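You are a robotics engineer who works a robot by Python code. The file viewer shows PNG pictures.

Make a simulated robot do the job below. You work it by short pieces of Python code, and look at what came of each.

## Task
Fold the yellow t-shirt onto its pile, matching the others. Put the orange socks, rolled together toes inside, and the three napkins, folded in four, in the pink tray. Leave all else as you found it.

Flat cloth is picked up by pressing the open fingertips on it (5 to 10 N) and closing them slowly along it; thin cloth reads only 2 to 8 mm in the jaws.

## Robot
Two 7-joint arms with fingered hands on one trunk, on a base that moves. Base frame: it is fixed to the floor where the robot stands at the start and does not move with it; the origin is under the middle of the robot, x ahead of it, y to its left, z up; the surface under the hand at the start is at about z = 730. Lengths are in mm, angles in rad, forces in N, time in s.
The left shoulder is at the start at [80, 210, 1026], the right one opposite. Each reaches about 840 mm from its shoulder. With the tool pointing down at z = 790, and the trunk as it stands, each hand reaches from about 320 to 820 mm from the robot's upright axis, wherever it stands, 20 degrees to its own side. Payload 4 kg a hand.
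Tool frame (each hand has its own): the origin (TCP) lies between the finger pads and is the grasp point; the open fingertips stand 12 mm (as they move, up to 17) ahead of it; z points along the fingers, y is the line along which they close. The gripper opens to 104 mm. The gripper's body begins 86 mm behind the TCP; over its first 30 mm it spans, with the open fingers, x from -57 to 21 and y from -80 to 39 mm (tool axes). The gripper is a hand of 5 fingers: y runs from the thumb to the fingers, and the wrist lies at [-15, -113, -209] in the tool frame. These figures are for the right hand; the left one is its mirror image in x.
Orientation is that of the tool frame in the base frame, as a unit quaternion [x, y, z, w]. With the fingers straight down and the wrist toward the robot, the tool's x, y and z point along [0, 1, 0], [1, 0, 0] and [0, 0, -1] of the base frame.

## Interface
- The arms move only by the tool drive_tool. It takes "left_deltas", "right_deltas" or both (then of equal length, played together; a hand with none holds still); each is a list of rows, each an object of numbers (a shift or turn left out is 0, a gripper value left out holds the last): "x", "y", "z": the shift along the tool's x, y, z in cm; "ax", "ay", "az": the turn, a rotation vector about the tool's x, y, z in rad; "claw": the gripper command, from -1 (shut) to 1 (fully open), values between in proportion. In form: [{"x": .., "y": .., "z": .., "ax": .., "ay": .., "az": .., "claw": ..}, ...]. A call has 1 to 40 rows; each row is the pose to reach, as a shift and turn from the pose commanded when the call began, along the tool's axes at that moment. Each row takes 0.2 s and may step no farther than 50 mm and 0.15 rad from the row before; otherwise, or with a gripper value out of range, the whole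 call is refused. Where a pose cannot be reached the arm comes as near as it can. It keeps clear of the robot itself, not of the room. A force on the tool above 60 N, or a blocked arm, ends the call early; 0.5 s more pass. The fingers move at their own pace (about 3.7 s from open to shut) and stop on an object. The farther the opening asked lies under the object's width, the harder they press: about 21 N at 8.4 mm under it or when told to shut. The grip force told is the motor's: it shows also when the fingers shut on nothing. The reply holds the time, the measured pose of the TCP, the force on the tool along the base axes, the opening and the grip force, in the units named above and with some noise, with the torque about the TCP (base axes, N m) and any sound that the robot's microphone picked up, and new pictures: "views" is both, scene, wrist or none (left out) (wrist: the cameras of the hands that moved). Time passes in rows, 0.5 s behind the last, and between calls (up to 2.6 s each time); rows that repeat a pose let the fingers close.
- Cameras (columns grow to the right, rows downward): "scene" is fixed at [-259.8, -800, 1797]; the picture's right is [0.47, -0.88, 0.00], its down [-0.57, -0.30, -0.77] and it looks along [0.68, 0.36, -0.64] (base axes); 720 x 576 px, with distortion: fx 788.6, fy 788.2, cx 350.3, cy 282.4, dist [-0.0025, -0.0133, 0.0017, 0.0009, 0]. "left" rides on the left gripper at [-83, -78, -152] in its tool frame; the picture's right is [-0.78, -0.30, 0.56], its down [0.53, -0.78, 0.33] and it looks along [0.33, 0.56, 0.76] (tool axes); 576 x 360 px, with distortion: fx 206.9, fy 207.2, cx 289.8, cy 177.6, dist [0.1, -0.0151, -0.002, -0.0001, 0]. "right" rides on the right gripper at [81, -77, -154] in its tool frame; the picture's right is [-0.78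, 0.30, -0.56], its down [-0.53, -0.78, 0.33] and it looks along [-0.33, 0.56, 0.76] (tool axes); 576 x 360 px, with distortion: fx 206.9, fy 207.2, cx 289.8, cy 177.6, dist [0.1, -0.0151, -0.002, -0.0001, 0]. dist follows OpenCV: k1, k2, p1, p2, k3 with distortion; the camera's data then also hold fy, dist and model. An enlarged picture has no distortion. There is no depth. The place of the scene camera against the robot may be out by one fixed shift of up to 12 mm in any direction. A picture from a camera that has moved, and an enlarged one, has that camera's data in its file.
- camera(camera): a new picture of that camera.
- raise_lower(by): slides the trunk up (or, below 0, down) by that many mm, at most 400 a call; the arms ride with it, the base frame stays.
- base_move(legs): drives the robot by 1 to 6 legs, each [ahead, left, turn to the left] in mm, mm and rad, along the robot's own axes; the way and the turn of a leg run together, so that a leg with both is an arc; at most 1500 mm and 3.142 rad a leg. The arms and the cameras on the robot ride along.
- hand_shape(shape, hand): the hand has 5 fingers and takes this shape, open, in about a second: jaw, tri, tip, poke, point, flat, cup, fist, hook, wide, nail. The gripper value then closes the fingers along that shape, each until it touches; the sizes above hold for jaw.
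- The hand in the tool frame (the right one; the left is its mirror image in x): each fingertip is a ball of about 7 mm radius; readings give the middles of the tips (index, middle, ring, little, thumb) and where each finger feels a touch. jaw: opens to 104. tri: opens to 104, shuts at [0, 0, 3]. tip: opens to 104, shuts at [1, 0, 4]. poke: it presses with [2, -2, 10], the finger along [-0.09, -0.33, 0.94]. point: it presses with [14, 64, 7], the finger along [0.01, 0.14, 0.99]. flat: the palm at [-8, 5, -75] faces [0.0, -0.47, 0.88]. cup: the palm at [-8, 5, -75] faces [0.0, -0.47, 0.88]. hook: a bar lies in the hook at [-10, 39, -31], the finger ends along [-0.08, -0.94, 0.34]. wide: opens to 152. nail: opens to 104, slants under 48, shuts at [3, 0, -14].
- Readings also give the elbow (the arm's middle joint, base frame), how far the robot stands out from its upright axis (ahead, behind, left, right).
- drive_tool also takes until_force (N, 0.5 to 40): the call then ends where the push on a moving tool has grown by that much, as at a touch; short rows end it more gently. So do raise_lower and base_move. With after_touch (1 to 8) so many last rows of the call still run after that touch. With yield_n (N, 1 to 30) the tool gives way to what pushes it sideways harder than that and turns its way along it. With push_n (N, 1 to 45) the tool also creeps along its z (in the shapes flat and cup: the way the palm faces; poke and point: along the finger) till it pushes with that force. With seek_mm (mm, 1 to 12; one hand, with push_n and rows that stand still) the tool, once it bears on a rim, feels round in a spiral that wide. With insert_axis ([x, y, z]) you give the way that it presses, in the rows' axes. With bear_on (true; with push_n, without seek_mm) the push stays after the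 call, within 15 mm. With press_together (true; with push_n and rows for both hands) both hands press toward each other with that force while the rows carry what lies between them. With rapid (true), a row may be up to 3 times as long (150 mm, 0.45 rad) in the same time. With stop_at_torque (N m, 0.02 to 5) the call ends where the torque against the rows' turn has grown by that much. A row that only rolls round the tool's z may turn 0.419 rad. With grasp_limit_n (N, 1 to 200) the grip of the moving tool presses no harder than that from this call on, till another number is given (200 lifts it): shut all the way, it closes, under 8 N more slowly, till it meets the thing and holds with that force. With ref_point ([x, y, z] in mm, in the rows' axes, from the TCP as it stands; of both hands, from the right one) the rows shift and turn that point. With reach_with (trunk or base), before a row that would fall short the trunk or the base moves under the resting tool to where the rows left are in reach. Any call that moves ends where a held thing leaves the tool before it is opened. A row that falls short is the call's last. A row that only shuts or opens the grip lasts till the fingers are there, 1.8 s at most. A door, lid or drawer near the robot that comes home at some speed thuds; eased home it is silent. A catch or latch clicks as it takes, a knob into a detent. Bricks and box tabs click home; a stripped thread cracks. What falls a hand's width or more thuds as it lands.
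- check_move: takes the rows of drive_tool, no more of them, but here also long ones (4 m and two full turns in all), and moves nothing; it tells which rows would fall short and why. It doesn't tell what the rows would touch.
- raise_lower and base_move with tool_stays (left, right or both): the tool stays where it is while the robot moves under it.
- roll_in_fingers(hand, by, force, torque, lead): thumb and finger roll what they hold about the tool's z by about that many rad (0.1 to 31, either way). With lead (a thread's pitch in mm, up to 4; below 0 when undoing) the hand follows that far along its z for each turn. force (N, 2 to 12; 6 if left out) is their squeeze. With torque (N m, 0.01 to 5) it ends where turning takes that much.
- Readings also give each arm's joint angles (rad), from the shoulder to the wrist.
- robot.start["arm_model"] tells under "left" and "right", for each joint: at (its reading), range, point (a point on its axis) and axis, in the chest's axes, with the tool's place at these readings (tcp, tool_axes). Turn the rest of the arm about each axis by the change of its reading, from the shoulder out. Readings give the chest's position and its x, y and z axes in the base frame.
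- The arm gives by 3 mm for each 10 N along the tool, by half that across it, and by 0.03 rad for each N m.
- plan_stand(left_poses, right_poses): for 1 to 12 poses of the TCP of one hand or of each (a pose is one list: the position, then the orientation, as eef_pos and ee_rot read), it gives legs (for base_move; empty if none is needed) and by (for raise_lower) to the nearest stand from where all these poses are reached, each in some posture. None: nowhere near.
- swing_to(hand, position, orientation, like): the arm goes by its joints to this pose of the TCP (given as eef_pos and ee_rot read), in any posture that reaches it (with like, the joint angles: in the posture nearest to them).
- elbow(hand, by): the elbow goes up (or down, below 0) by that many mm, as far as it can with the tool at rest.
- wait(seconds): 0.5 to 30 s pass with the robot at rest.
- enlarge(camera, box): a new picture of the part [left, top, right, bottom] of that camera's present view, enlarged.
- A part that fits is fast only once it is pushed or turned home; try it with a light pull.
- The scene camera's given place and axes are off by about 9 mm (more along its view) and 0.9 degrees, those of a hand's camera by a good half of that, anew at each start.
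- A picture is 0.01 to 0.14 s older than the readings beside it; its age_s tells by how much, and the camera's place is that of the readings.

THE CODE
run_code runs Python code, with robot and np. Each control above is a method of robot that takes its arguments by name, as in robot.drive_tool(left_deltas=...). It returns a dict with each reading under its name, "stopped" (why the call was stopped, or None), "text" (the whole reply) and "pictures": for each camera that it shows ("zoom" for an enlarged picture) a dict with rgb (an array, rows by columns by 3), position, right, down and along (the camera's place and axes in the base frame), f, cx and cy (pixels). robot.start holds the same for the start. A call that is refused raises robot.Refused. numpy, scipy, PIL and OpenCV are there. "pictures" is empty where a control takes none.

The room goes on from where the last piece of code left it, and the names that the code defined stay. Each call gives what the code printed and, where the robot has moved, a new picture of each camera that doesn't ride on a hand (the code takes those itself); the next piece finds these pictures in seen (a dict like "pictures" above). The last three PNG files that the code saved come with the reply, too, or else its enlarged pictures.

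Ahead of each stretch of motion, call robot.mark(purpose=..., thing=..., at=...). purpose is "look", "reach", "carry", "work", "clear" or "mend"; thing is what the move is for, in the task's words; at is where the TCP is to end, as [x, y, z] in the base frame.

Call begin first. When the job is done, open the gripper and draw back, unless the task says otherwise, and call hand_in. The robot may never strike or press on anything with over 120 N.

Request:
begin()

```text
The code runs in /workdir/runs/start0.
clock: 0.0
left_eef_pos: [424.9, -51.7, 901.5]
left_ee_rot: [0.707, 0.707, 0.0, 0.0]
left_ft_force: [0.0, 0.0, 0.0]
left_ft_torque: [0.0, 0.0, 0.0]
left_gripper_width: 103.6
left_finger_force: 0.0
left_shape: jaw
left_fingertips: [[-5.5, 58.1, 2.7], [11.2, 59.3, 4.5], [27.5, 59.8, 0.4], [43.0, 57.3, -19.5], [0.4, -58.9, 1.8]]
left_joint angles: [-1.44, 1.173, 0.815, 1.782, -1.194, -1.698, -0.024]
left_elbow: [101.0, -61.0, 897.0]
right_eef_pos: [391.5, -458.8, 877.7]
right_ee_rot: [0.706, 0.708, -0.001, -0.002]
right_ft_force: [0.0, 0.0, 0.0]
right_ft_torque: [0.0, 0.0, 0.0]
right_gripper_width: 103.6
right_finger_force: 0.0
right_shape: jaw
right_fingertips: [[4.8, 57.5, 3.4], [-11.1, 58.9, 4.3], [-28.0, 58.7, 0.0], [-43.1, 57.0, -19.3], [0.2, -58.6, 2.2]]
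right_joint angles: [1.562, 1.084, -0.827, 1.833, 1.203, -1.702, -0.075]
right_elbow: [67.0, -469.0, 873.0]
trunk travel left (down, up): [-401.0, 439.0]
robot x, y, heading: [-2.1, 1.6, -0.006]
stands out: [500.0, 270.0, 280.0, 540.0]
chest position: [1.6, -2.1, 1025.5]
chest axes: [[1.0, 0.0, -0.0016], [0.0, 1.0, 0.0021], [0.0016, -0.0021, 1.0]]
at 0 s; pictures: scene
```

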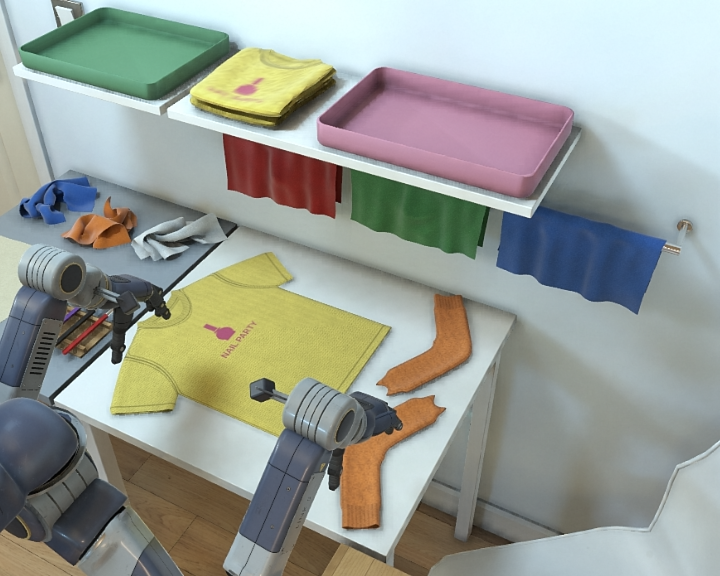

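```python
import numpy as np, json
from PIL import Image
def save(p,name):
    Image.fromarray(np.asarray(p['rgb']).astype(np.uint8)).save(name)
print({k:(v if k not in('pictures','text','arm_model') else '...') for k,v in robot.start.items()})
print(robot.start['arm_model'])
p=robot.start['pictures']['scene']
print({k:v for k,v in p.items() if k!='rgb'})
r=robot.enlarge(camera='scene',box=[170,30,350,150]); save(r['pictures']['zoom'],'z1.png'); print({k:v for k,v in r['pictures']['zoom'].items() if k!='rgb'}, r['pictures']['zoom']['rgb'].shape)
r=robot.camera(camera='left'); save(r['pictures']['left'],'l.png')
r=robot.camera(camera='right'); save(r['pictures']['right'],'r.png')
```

```text
{'stopped': None, 'text': '...', 'clock': 0.0, 'left_eef_pos': [424.9, -51.7, 901.5], 'left_ee_rot': [0.707, 0.707, 0.0, 0.0], 'left_ft_force': [0.0, 0.0, 0.0], 'left_ft_torque': [0.0, 0.0, 0.0], 'left_gripper_width': 103.6, 'left_finger_force': 0.0, 'left_shape': 'jaw', 'left_fingertips': [[-5.5, 58.1, 2.7], [11.2, 59.3, 4.5], [27.5, 59.8, 0.4], [43.0, 57.3, -19.5], [0.4, -58.9, 1.8]], 'left_joint angles': [-1.44, 1.173, 0.815, 1.782, -1.194, -1.698, -0.024], 'left_elbow': [101.0, -61.0, 897.0], 'right_eef_pos': [391.5, -458.8, 877.7], 'right_ee_rot': [0.706, 0.708, -0.001, -0.002], 'right_ft_force': [0.0, 0.0, 0.0], 'right_ft_torque': [0.0, 0.0, 0.0], 'right_gripper_width': 103.6, 'right_finger_force': 0.0, 'right_shape': 'jaw', 'right_fingertips': [[4.8, 57.5, 3.4], [-11.1, 58.9, 4.3], [-28.0, 58.7, 0.0], [-43.1, 57.0, -19.3], [0.2, -58.6, 2.2]], 'right_joint angles': [1.562, 1.084, -0.827, 1.833, 1.203, -1.702, -0.075], 'right_elbow': [67.0, -469.0, 873.0], 'trunk travel left (down, up)': [-401.0, 439.0], 'robot x, y, heading': [-2.1, 1.6, -0.006], 'stands out': [500.0, 270.0, 280.0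, 540.0], 'chest position': [1.6, -2.1, 1025.5], 'chest axes': [[1.0, 0.0, -0.0016], [0.0, 1.0, 0.0021], [0.0016, -0.0021, 1.0]], 'pictures': '...', 'arm_model': '...'}
{'left': {'at': [-1.43955, 1.17251, 0.81489, 1.78146, -1.19363, -1.69908, -0.02496], 'range': [[-1.8675, 1.8675], [-1.15192, 2.16421], [-2.56563, 2.56563], [0.03491, 2.56563], [-2.86234, 2.86234], [-2.00713, 2.00713], [-3.00197, 3.00197]], 'point': [[78.3, 212.3, 69.8], [78.4, 212.1, -0.2], [89.3, 129.8, -34.9], [99.7, -58.9, -128.6], [162.6, -37.7, -56.5], [308.1, -32.0, 86.4], [350.3, -32.3, 30.6]], 'axis': [[-0.0016, 0.0021, 1.0], [-0.9914, -0.1308, -0.0013], [-0.1212, 0.9146, 0.3857], [-0.6442, -0.3681, 0.6704], [-0.7132, -0.0277, -0.7005], [0.0197, -0.9996, 0.0194], [-0.6038, 0.0036, 0.7971]], 'slides': [False, False, False, False, False, False, False], 'tcp': [422.1, -48.0, -122.4], 'tool_axes': [[0.0002, 1.0, -0.0044], [1.0, -0.0002, 0.0025], [0.0025, -0.0044, -1.0]]}, 'right': {'at': [1.56294, 1.0835, -0.82729, 1.83207, 1.20253, -1.70205, -0.0747], 'range': [[-1.8675, 1.8675], [-1.15192, 2.16421], [-2.56563, 2.56563], [0.03491, 2.56563], [-2.86234, 2.86234], [-2.00713, 2.00713], [-3.00197, 3.00197]], 'point': [[78.3, -207.7, 70.7], [78.4, -207.9, 0.7], [79.1, -287.5, -41.3], [66.0, -467.0, -151.2], [130.2, -455.1, -78.1], [275.2, -469.6, 64.7], [317.3, -469.7, 8.8]], 'axis': [[0.0016, -0.0021, -1.0], [-1.0, -0.0079, -0.0015], [0.0077, -0.8846, -0.4663], [-0.6751, -0.3486, 0.6501], [0.7107, -0.0708, 0.7], [-0.0583, -0.9974, -0.0417], [0.6021, -0.0018, -0.7984]], 'slides': [False, False, False, False, False, False, False], 'tcp': [388.7, -455.1, -144.6], 'tool_axes': [[-0.0012, 1.0, -0.0032], [1.0, 0.0012, 0.0004], [0.0004, -0.0032, -1.0]]}}
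{'position': array([-259.8, -800. , 1797. ]), 'right': array([ 0.4661, -0.8847,  0.    ]), 'down': array([-0.5684, -0.2995, -0.7663]), 'along': array([ 0.678 ,  0.3572, -0.6425]), 'f': 788.6, 'cx': 350.3, 'cy': 282.4, 'fy': 788.2, 'dist': array([-0.0025, -0.0133,  0.0017,  0.0009,  0.    ]), 'model': 'radial', 'age_s': 0.084}
{'position': array([-259.8, -800. , 1797. ]), 'right': array([ 0.4661, -0.8847,  0.    ]), 'down': array([-0.5684, -0.2995, -0.7663]), 'along': array([ 0.678 ,  0.3572, -0.6425]), 'f': 3146.9, 'cx': 721.2, 'cy': 1059.2, 'age_s': 0.084} (579, 720, 3)
at 0 s; pictures: z1.png, l.png, r.png
```

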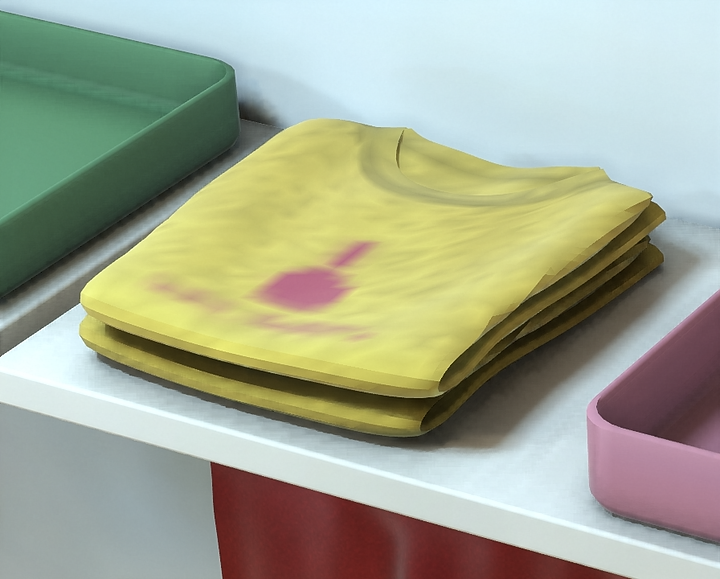

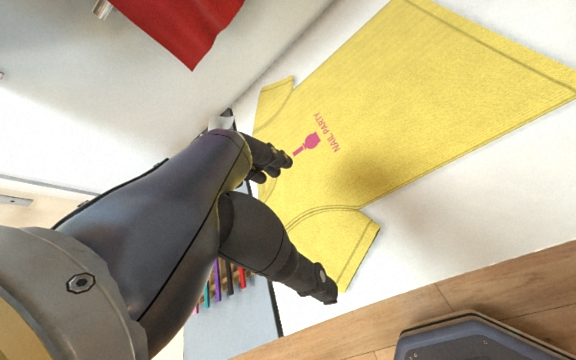

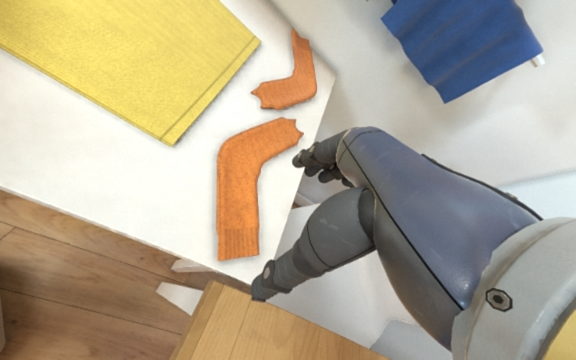

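```python
import cv2
Z={}
def zoom(cam,box,name):
    r=robot.enlarge(camera=cam,box=box); p=r['pictures']['zoom']; save(p,name); Z[name]=p; return p
zoom('scene',[90,230,410,470],'z1.png')
zoom('scene',[310,270,530,550],'z2.png')
zoom('scene',[200,110,710,330],'z3.png')
S0=robot.camera(camera='scene')['pictures']['scene']
L0=robot.camera(camera='left')['pictures']['left']
R0=robot.camera(camera='right')['pictures']['right']
for p in (L0,R0): print({k:v for k,v in p.items() if k!='rgb'})
```

```text
{'position': array([ 345.7, -135.6, 1053.9]), 'right': array([-0.296 , -0.7764, -0.5564]), 'down': array([-0.7768,  0.5346, -0.3327]), 'along': array([ 0.5557,  0.3337, -0.7614]), 'f': 206.9, 'cx': 289.8, 'cy': 177.6, 'fy': 207.2, 'dist': array([ 0.1   , -0.0151, -0.002 , -0.0001,  0.    ]), 'model': 'radial', 'age_s': 0.028}
{'position': array([ 314.1, -378.5, 1031.2]), 'right': array([ 0.2984, -0.7761,  0.5556]), 'down': array([-0.7769, -0.5357, -0.3309]), 'along': array([ 0.5545, -0.3329, -0.7627]), 'f': 206.9, 'cx': 289.8, 'cy': 177.6, 'fy': 207.2, 'dist': array([ 0.1   , -0.0151, -0.002 , -0.0001,  0.    ]), 'model': 'radial', 'age_s': 0.018}
at 0 s; pictures: z1.png, z2.png, z3.png
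```

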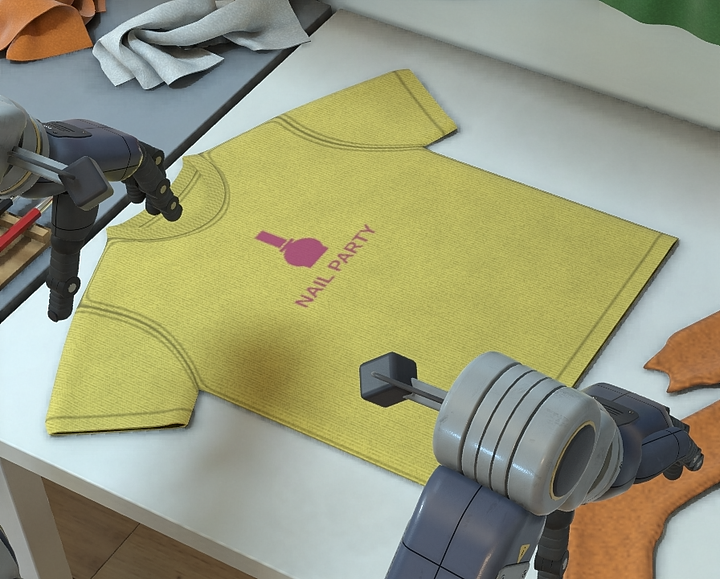

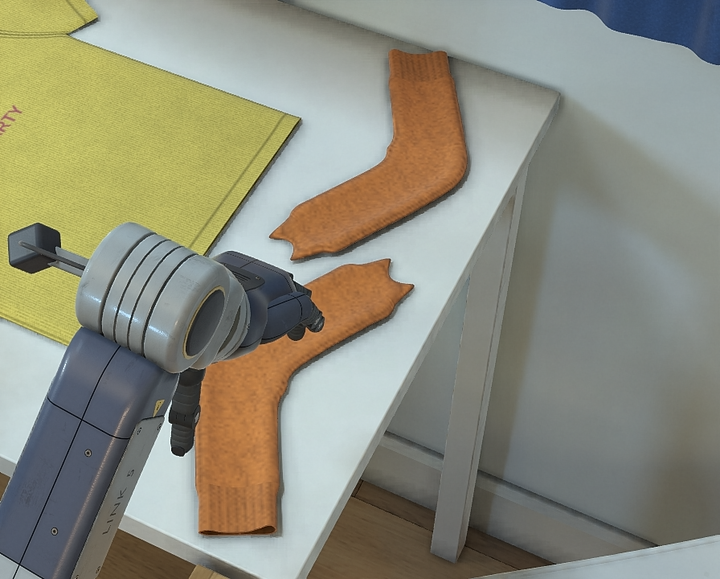

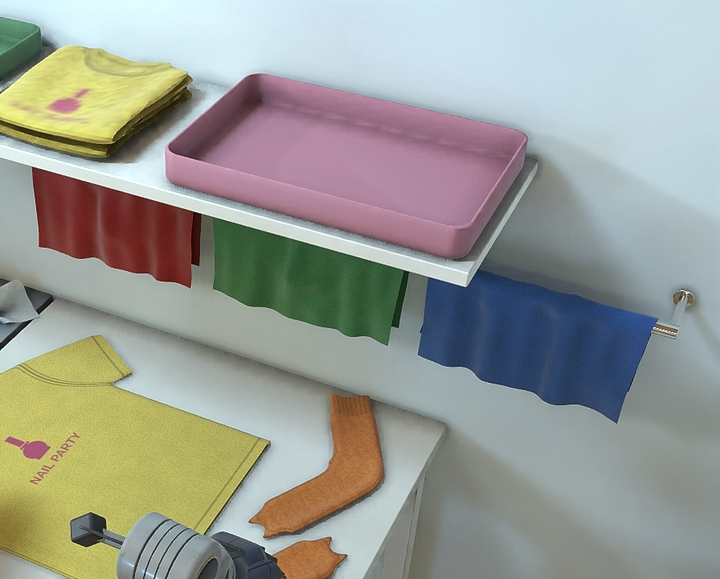

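```python
def K(p):
    return np.array([[p['f'],0,p['cx']],[0,p.get('fy',p['f']),p['cy']],[0,0,1.]])
def Rm(p):
    return np.array([p['right'],p['down'],p['along']],float)
def dist(p):
    return np.array(p.get('dist',np.zeros(5)),float)
def ray(p,u,v):
    pt=cv2.undistortPointsIter(np.array([[[u,v]]],float),K(p),dist(p),None,None,(cv2.TERM_CRITERIA_COUNT|cv2.TERM_CRITERIA_EPS,100,1e-9))[0,0]
    d=Rm(p).T@np.array([pt[0],pt[1],1.]); return np.array(p['position'],float),d/np.linalg.norm(d)
def onz(p,u,v,z):
    o,d=ray(p,u,v); return o+d*(z-o[2])/d[2]
def onx(p,u,v,x):
    o,d=ray(p,u,v); return o+d*(x-o[0])/d[0]
def proj(p,P):
    P=np.atleast_2d(np.array(P,float)); c=(P-np.array(p['position']))@Rm(p).T
    x=c[:,0]/c[:,2]; y=c[:,1]/c[:,2]; k1,k2,p1,p2,k3=dist(p); r2=x*x+y*y
    f=1+k1*r2+k2*r2*r2+k3*r2**3
    xd=x*f+2*p1*x*y+p2*(r2+2*x*x); yd=y*f+p1*(r2+2*y*y)+2*p2*x*y
    uv=np.stack([xd*p['f']+p['cx'],yd*p.get('fy',p['f'])+p['cy']],1)
    uv[(c[:,2]<=1)|(r2>3.5)]=-1e4
    return uv
def tri(*obs):
    A=np.zeros((3,3));b=np.zeros(3);rs=[]
    for p,u,v in obs:
        o,d=ray(p,u,v); M=np.eye(3)-np.outer(d,d); A+=M;b+=M@o; rs.append((o,M))
    X=np.linalg.solve(A,b); return X.round(1),[round(float(np.linalg.norm(M@(X-o))),1) for o,M in rs]
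def topdown(p,z,xr=(230,900),yr=(-650,300),s=1.0,name=None,grid=50):
    # image: up = +x, left = +y
    xs=np.arange(xr[1],xr[0],-1/s); ys=np.arange(yr[1],yr[0],-1/s)
    Y,X=np.meshgrid(ys,xs); P=np.stack([X.ravel(),Y.ravel(),np.full(X.size,z)],1)
    uv=proj(p,P).astype(np.float32)
    im=cv2.remap(np.asarray(p['rgb']).astype(np.uint8),uv[:,0].reshape(X.shape),uv[:,1].reshape(X.shape),cv2.INTER_CUBIC)
    im=np.ascontiguousarray(im)
    if grid:
        ov=im.copy()
        for x in range(int(np.ceil(xr[0]/grid))*grid,int(xr[1]),grid):
            r=int(round((xr[1]-x)*s)); cv2.line(ov,(0,r),(im.shape[1],r),(0,0,255),1); cv2.putText(im,str(x),(2,r-2),0,0.38,(255,0,0),1);cv2.putText(ov,str(x),(2,r-2),0,0.38,(255,0,0),1)
        for y in range(int(np.ceil(yr[0]/grid))*grid,int(yr[1]),grid):
            c=int(round((yr[1]-y)*s)); cv2.line(ov,(c,0),(c,im.shape[0]),(0,0,255),1); cv2.putText(im,str(y),(c+2,10),0,0.38,(255,0,0),1);cv2.putText(ov,str(y),(c+2,10),0,0.38,(255,0,0),1)
        im=cv2.addWeighted(im,0.75,ov,0.25,0)
    if name: Image.fromarray(im).save(name)
    return im
topdown(S0,730,name='a.png'); topdown(L0,730,name='b.png'); topdown(R0,730,name='c.png')
```

```text
at 0 s; pictures: a.png, b.png, c.png
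```

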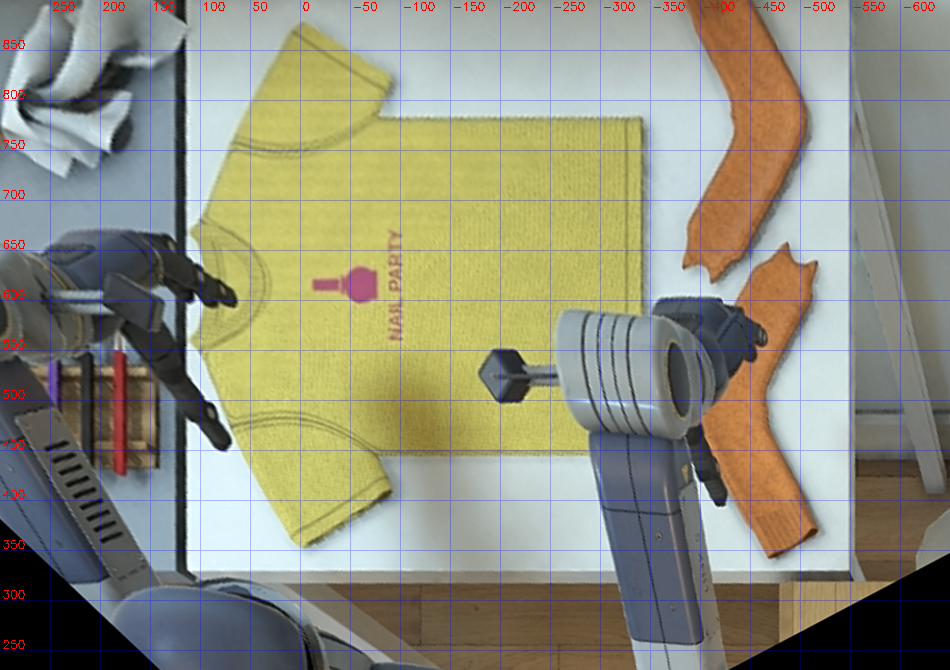

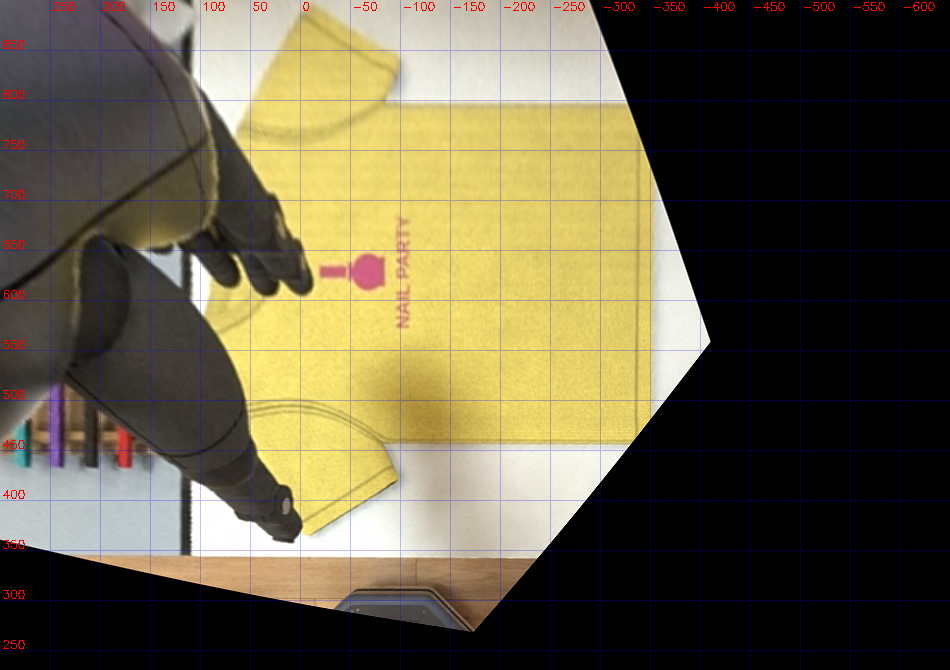

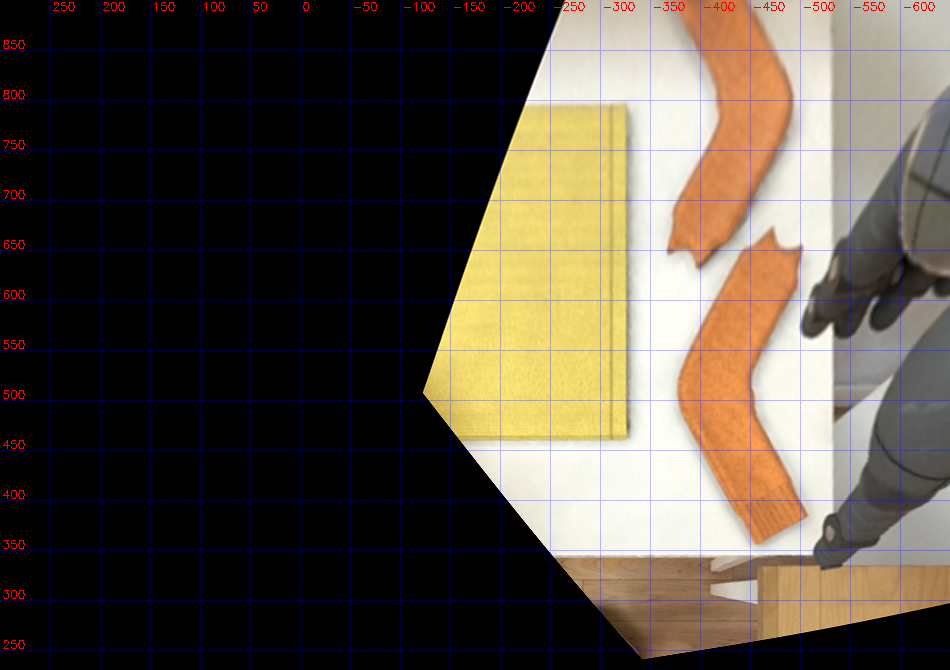

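```python
import time
topdown(S0,730,xr=(200,1150),yr=(-800,600),s=0.7,name='a.png',grid=100)
zoom('right',[360,0,576,135],'b.png')
zoom('left',[60,0,276,135],'c.png')
```

```text
at 0 s; pictures: a.png, b.png, c.png
```

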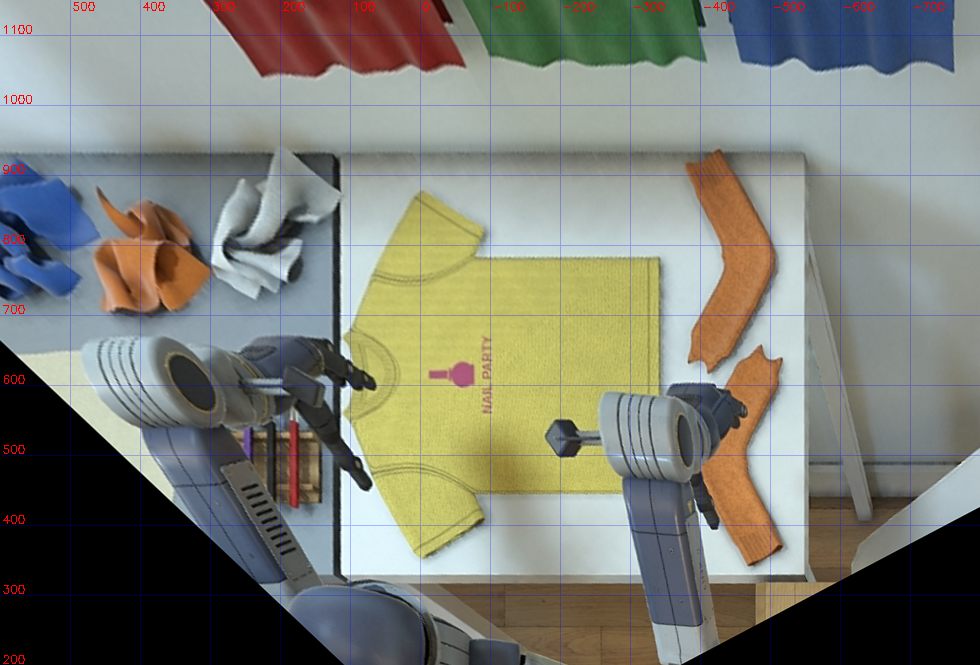

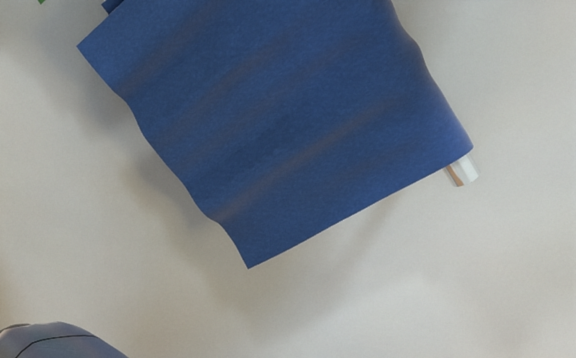

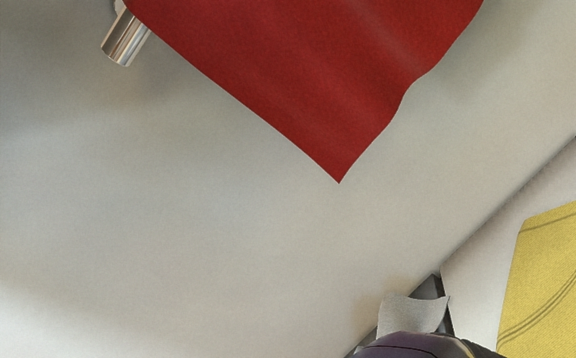

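```python
zoom('scene',[480,170,720,330],'z1.png')
zoom('scene',[210,110,500,280],'z2.png')
zoom('scene',[240,40,360,136],'z3.png')
```

```text
at 0 s; pictures: z1.png, z2.png, z3.png
```

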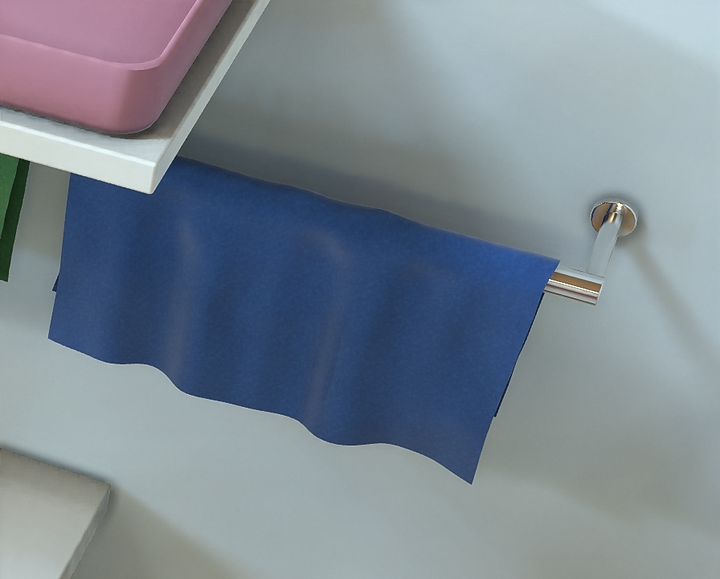

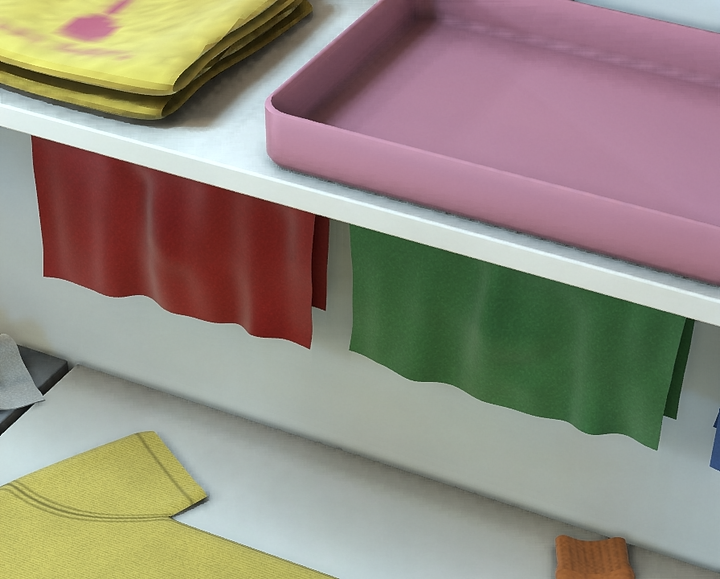

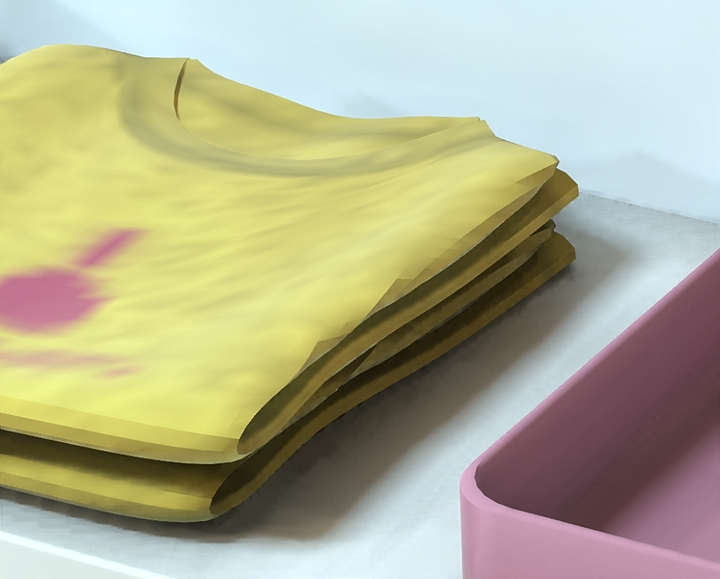

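```python
a,b,c,d=Z['z1.png'],Z['b.png'],Z['c.png'],Z['z2.png']
print('blue BR',tri((a,472,484),(b,248,268)))
print('blue BL',tri((a,48,339),(b,77,46)))
print('blue TR',tri((a,559,260),(b,473,149)))
print('rail end',tri((a,601,290),(b,467,180)))
print('red BL',tri((d,44,277),(c,339,183)))
print('table far-left',tri((d,77,365),(c,439,268)))
print('table far-right',tri((S0,516.5,316),(R0,336,72)))
print('hem far',tri((S0,392,326.5),(R0,260,42)))
for nm,uv in dict(shelfFRtop=(156,168),shelfFRbot=(152,193)).items():
    for x in (700,720,740,760): print(nm,x,onx(a,*uv,x).round())
for x in (930,940,950,960): print('shelf back',onx(S0,582,129,x).round(),'mount',onx(a,613,218,x).round())
```

```text
blue BR (array([ 867.6, -764.3,  885.1]), [8.9, 8.9])
blue BL (array([ 866.7, -504.2,  893.6]), [8.4, 8.4])
blue TR (array([ 879.5, -772.2, 1038.2]), [6.7, 6.7])
rail end (array([ 880. , -796.5, 1027.4]), [7.6, 7.6])
red BL (array([832.7,  59.3, 897.4]), [2.7, 2.7])
table far-left (array([906.3,  93.1, 749.9]), [1.3, 1.3])
table far-right (array([ 959. , -538.2,  714.2]), [10.8, 10.8])
hem far (array([ 805.9, -329.1,  714.9]), [7.2, 7.2])
shelfFRtop 700 [ 700. -593. 1143.]
shelfFRtop 720 [ 720. -588. 1129.]
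shelfFRtop 740 [ 740. -584. 1115.]
shelfFRtop 760 [ 760. -580. 1102.]
shelfFRbot 700 [ 700. -593. 1128.]
shelfFRbot 720 [ 720. -588. 1114.]
shelfFRbot 740 [ 740. -584. 1100.]
shelfFRbot 760 [ 760. -580. 1086.]
shelf back [ 930. -600. 1163.] mount [ 930. -795. 1034.]
shelf back [ 940. -598. 1158.] mount [ 940. -795. 1027.]
shelf back [ 950. -597. 1153.] mount [ 950. -795. 1021.]
shelf back [ 960. -595. 1147.] mount [ 960. -795. 1015.]
at 0 s; pictures: none, as the robot has not moved
```

```python
from scipy.spatial.transform import Rotation as Rot
topdown(S0,1153,xr=(620,1020),yr=(-650,150),s=1.2,name='a.png',grid=50)
st=robot.start
def tips_world(st,h):
    R=Rot.from_quat(st[h+'_ee_rot']).as_matrix(); return np.array(st[h+'_fingertips'])@R.T+np.array(st[h+'_eef_pos'])
def overlay(p,P,name,r=4):
    im=np.ascontiguousarray(np.asarray(p['rgb']).astype(np.uint8)).copy()
    for u,v in proj(p,P):
        cv2.circle(im,(int(round(u)),int(round(v))),r,(255,0,0),1)
    Image.fromarray(im).save(name)
pl=zoom('left',[230,120,400,320],'b.png'); overlay(pl,tips_world(st,'left'),'b.png'); print(proj(pl,tips_world(st,'left')).round(),pl['f'])
pr=zoom('right',[200,120,370,320],'c.png'); overlay(pr,tips_world(st,'right'),'c.png'); print(proj(pr,tips_world(st,'right')).round(),pr['f'])
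```

```text
[[217.  82.]
 [197.  97.]
 [173. 109.]
 [130. 116.]
 [278. 302.]] 382.4
[[316.  84.]
 [336.  97.]
 [362. 110.]
 [403. 116.]
 [251. 301.]] 381.9
at 0 s; pictures: a.png, b.png, c.png
```

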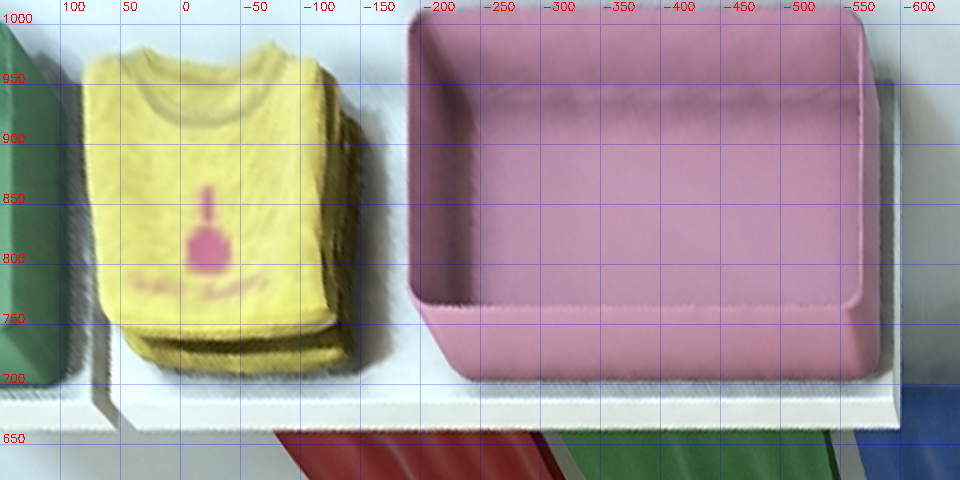

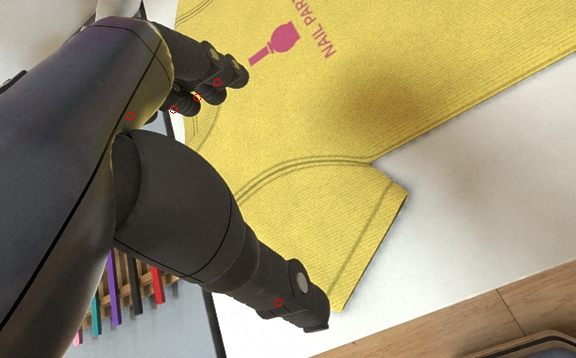

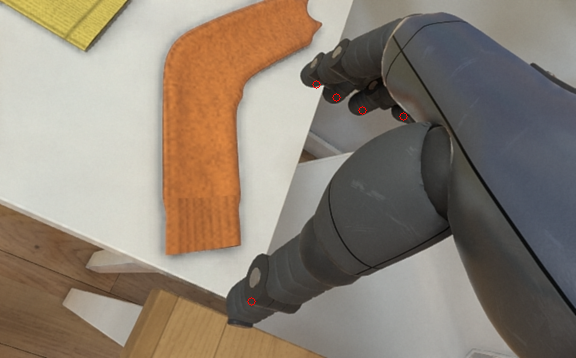

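```python
import os,shutil,importlib.util
print(os.cpu_count(),shutil.which('gcc'),shutil.which('cc'),[m for m in ('numba','matplotlib') if importlib.util.find_spec(m)])
zs1=zoom('scene',[100,350,220,446],'z1.png')
zs2=zoom('scene',[190,240,310,372],'z2.png')
zs3=zoom('scene',[350,280,480,430],'z3.png')
```

```text
2 None None []
at 0 s; pictures: z1.png, z2.png, z3.png
```

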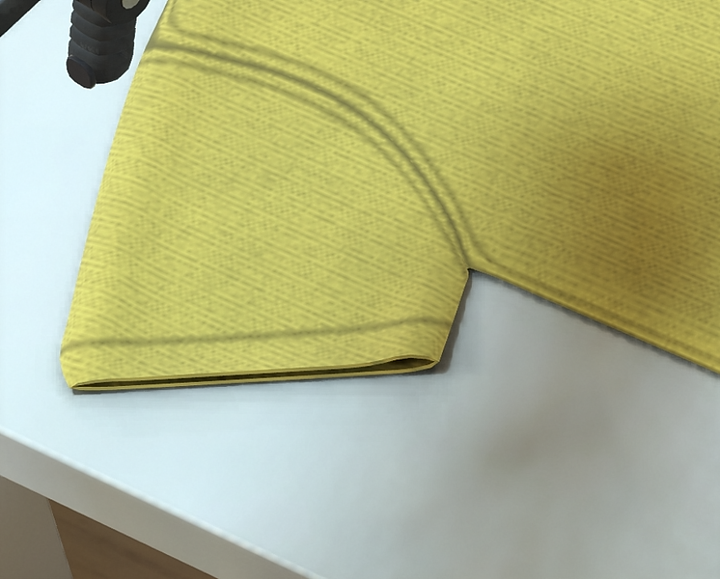

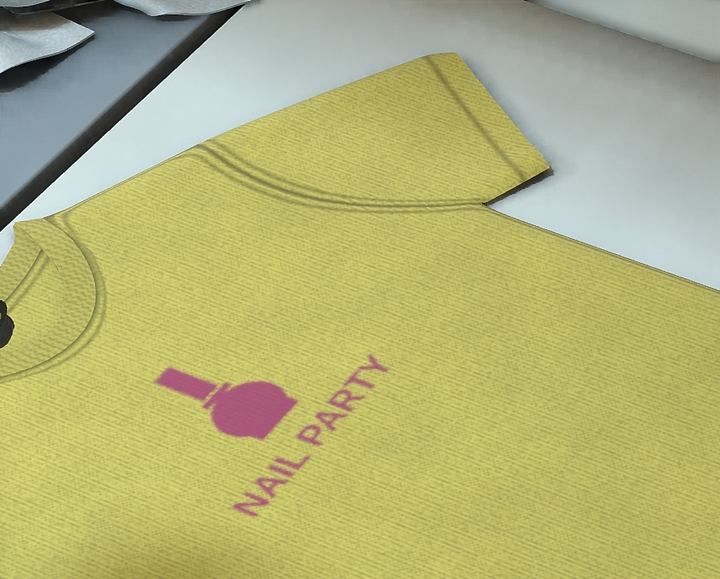

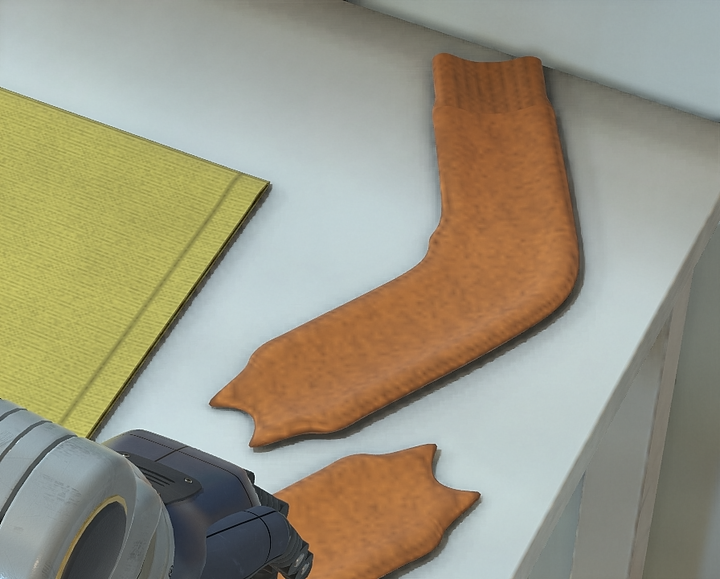

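```python
zl1=zoom('left',[240,60,400,170],'z1.png')
zl2=zoom('left',[290,190,420,320],'z2.png')
zr1=zoom('right',[150,20,350,170],'z3.png')
```

```text
at 0 s; pictures: z1.png, z2.png, z3.png
```

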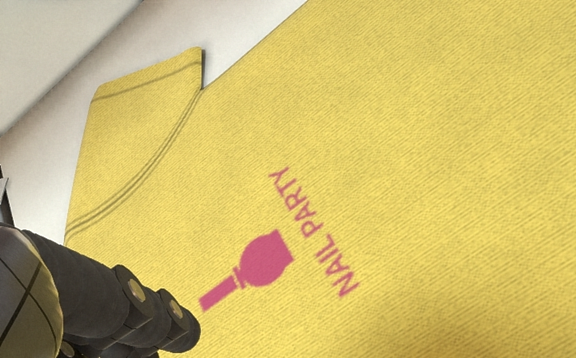

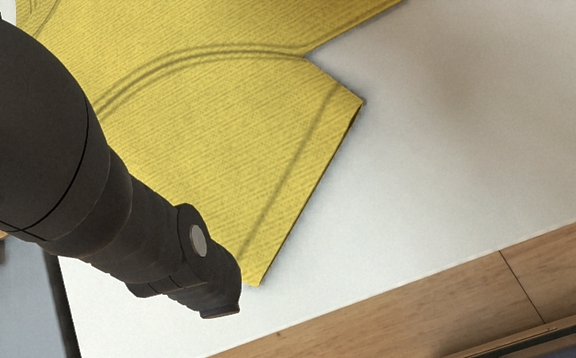

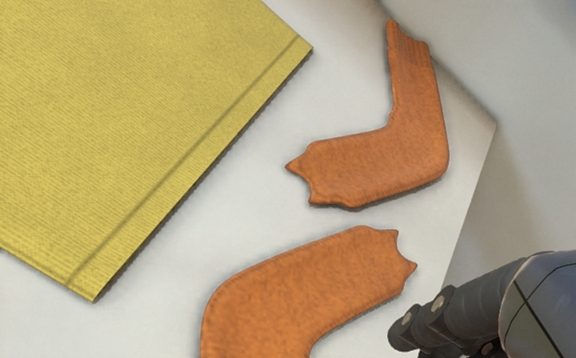

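```python
zt1=zoom('scene',[90,280,210,376],'z1.png'); overlay(zt1,tips_world(st,'left'),'z1.png')
zt2=zoom('scene',[310,395,430,500],'z2.png'); overlay(zt2,tips_world(st,'right'),'z2.png')
print(proj(zt1,tips_world(st,'left')).round(),proj(zt2,tips_world(st,'right')).round())
```

```text
[[469. 170.]
 [426. 154.]
 [380. 125.]
 [320.  61.]
 [180. 417.]] [[339. 108.]
 [393. 128.]
 [449. 140.]
 [499. 118.]
 [152. 419.]]
at 0 s; pictures: z1.png, z2.png
```

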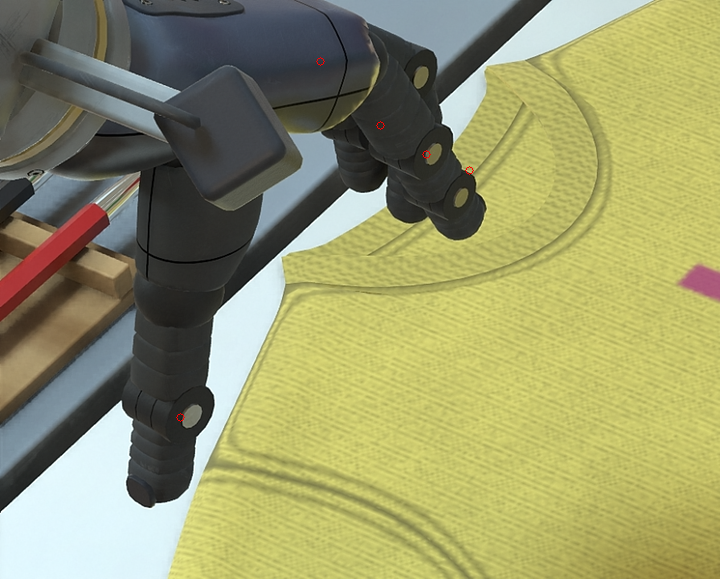

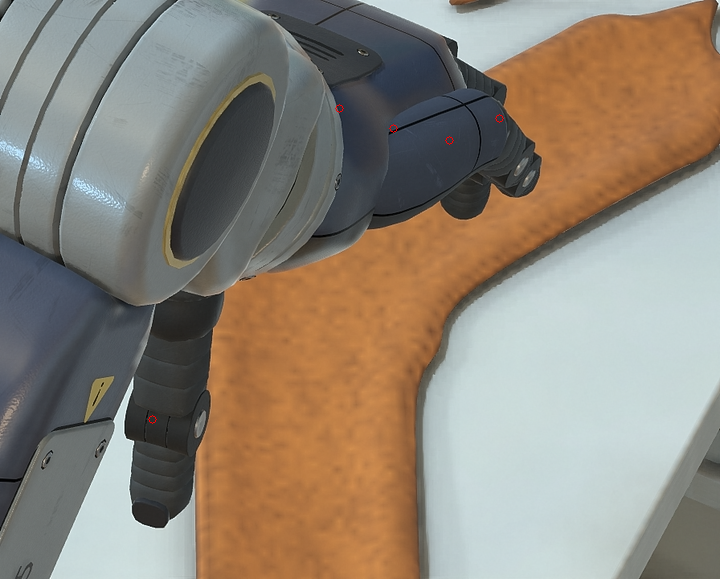

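```python
from scipy.optimize import least_squares
CAL={'scene':np.zeros(6),'left':np.zeros(6),'right':np.zeros(6)}
def corr(p,cam,cal=None):
    c=(cal or CAL)[cam]; q=dict(p); R=Rm(p)
    U,_,Vt=np.linalg.svd(R); R=U@Vt
    q['position']=np.array(p['position'],float)+R.T@c[:3]
    R2=Rot.from_rotvec(c[3:]/1000).as_matrix()@R
    q['right'],q['down'],q['along']=R2; return q
a,b,c,d=Z['z1.png'],None,None,None
zb=robot.enlarge(camera='right',box=[360,0,576,135])['pictures']['zoom']
zc=robot.enlarge(camera='left',box=[60,0,276,135])['pictures']['zoom']
za=robot.enlarge(camera='scene',box=[480,170,720,330])['pictures']['zoom']
zd=robot.enlarge(camera='scene',box=[210,110,500,280])['pictures']['zoom']
S,L,R_='scene','left','right'
pts=[ # (zprior, obs)
(733,[(S,zs1,73,388),(L,zl2,259,287)]),
(736,[(S,zs1,438,362),(L,zl2,363,101)]),
(734,[(S,zs1,469,268),(L,zl2,306,56)]),
(736,[(S,zs2,551,169),(L,zl1,200,47)]),
(734,[(S,zs2,483,205),(L,zl1,201,90)]),
(735,[(S,zs2,162,376),(L,zl1,202,305)]),
(735,[(S,zs2,252,517),(L,zl1,344,297)]),
(735,[(S,zs2,372,355),(L,zl1,270,177)]),
(734,[(S,zs3,270,182),(R_,zr1,312,47)]),
(736,[(S,zs3,209,404),(R_,zr1,285,167)]),
(736,[(S,zs3,250,445),(R_,zr1,310,203)]),
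(736,[(S,zs3,436,445),(R_,zr1,397,231)]),
(736,[(S,zs3,480,493),(R_,zr1,417,266)]),
(None,[(S,za,472,484),(R_,zb,248,268)]),
(None,[(S,za,48,339),(R_,zb,77,46)]),
(None,[(S,za,559,260),(R_,zb,473,149)]),
(None,[(S,zd,44,277),(L,zc,339,183)]),
(730,[(S,zd,77,365),(L,zc,439,268)]),
]
TL=tips_world(st,'left');TR=tips_world(st,'right')
known=[(TL[0],S,zt1,460,216),(TL[1],S,zt1,408,202),(TL[2],S,zt1,360,170),(TL[4],S,zt1,164,480),
(TR[4],S,zt2,163,497),(TR[2],S,zt2,464,198),
(TL[0],L,pl,236,75),(TL[1],L,pl,213,92),(TL[2],L,pl,186,104),(TL[4],L,pl,306,309),
(TR[0],R_,pr,314,75),(TR[1],R_,pr,335,91),(TR[2],R_,pr,362,103),(TR[4],R_,pr,248,302)]
def BA(pts,known,zs=3):
    X0=np.array([tri(*[(p,u,v) for _,p,u,v in o])[0] for _,o in pts])
    def res(x):
        cal={S:x[:6],L:x[6:12],R_:x[12:18]}; dz=x[18]; X=x[19:].reshape(-1,3); r=[]
        r+=list(x[:3]/9)+list(x[3:6]/10)+list(x[6:9]/4)+list(x[9:12]/6)+list(x[12:15]/4)+list(x[15:18]/6)+[dz/zs]
        for (zp,o),P in zip(pts,X):
            if zp: r.append((P[2]-zp-dz)/1.5)
            for cam,p,u,v in o:
                e=proj(corr(p,cam,cal),P)[0]-[u,v]; r+=list(e/p['f']*np.linalg.norm(P-p['position'])/0.8)
        for P,cam,p,u,v in known:
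            e=proj(corr(p,cam,cal),P)[0]-[u,v]; r+=list(e/p['f']*np.linalg.norm(P-p['position'])/2)
        return np.array(r)
    s=least_squares(res,np.r_[np.zeros(19),X0.ravel()])
    return s
s=BA(pts,known)
print(s.cost,s.x[:18].reshape(3,6).round(1),s.x[18]); print(s.x[19:].reshape(-1,3).round()); print(s.fun[-28:].round(1))
CAL={S:s.x[:6],L:s.x[6:12],R_:s.x[12:18]}
topdown(corr(S0,S),734,name='a.png',xr=(300,1000)); topdown(corr(L0,L),734,name='b.png',xr=(300,1000)); topdown(corr(R0,R_),734,name='c.png',xr=(300,1000))
```

```text
45.88852718687425 [[-1.7 -8.4 25.1 -1.8  0.3 -3.6]
 [-9.5  1.4  6.7  3.6  4.1 -0.6]
 [-0.2  2.1  2.1  1.1 -9.5 -6.4]] -0.2595961289985502
[[ 368.    2.  734.]
 [ 424.  -87.  736.]
 [ 458.  -73.  735.]
 [ 832.  -89.  736.]
 [ 795.  -73.  734.]
 [ 627.   -9.  735.]
 [ 577.  -88.  730.]
 [ 681.  -84.  735.]
 [ 793. -334.  733.]
 [ 642. -374.  735.]
 [ 626. -403.  736.]
 [ 667. -478.  735.]
 [ 649. -507.  735.]
 [ 852. -756.  897.]
 [ 859. -503.  902.]
 [ 865. -765. 1045.]
 [ 860.   79.  889.]
 [ 946.  120.  730.]]
[-0.5 -0.1  0.7 -0.5  0.8 -0.1 -0.4 -1.3 -0.2 -1.5 -0.1 -0.3 -0.4  0.8
  0.3  0.5  0.8  0.5 -0.1 -0.9 -0.3  1.2 -0.5  0.6 -1.   0.9  0.1 -0.8]
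at 0 s; pictures: a.png, b.png, c.png
```

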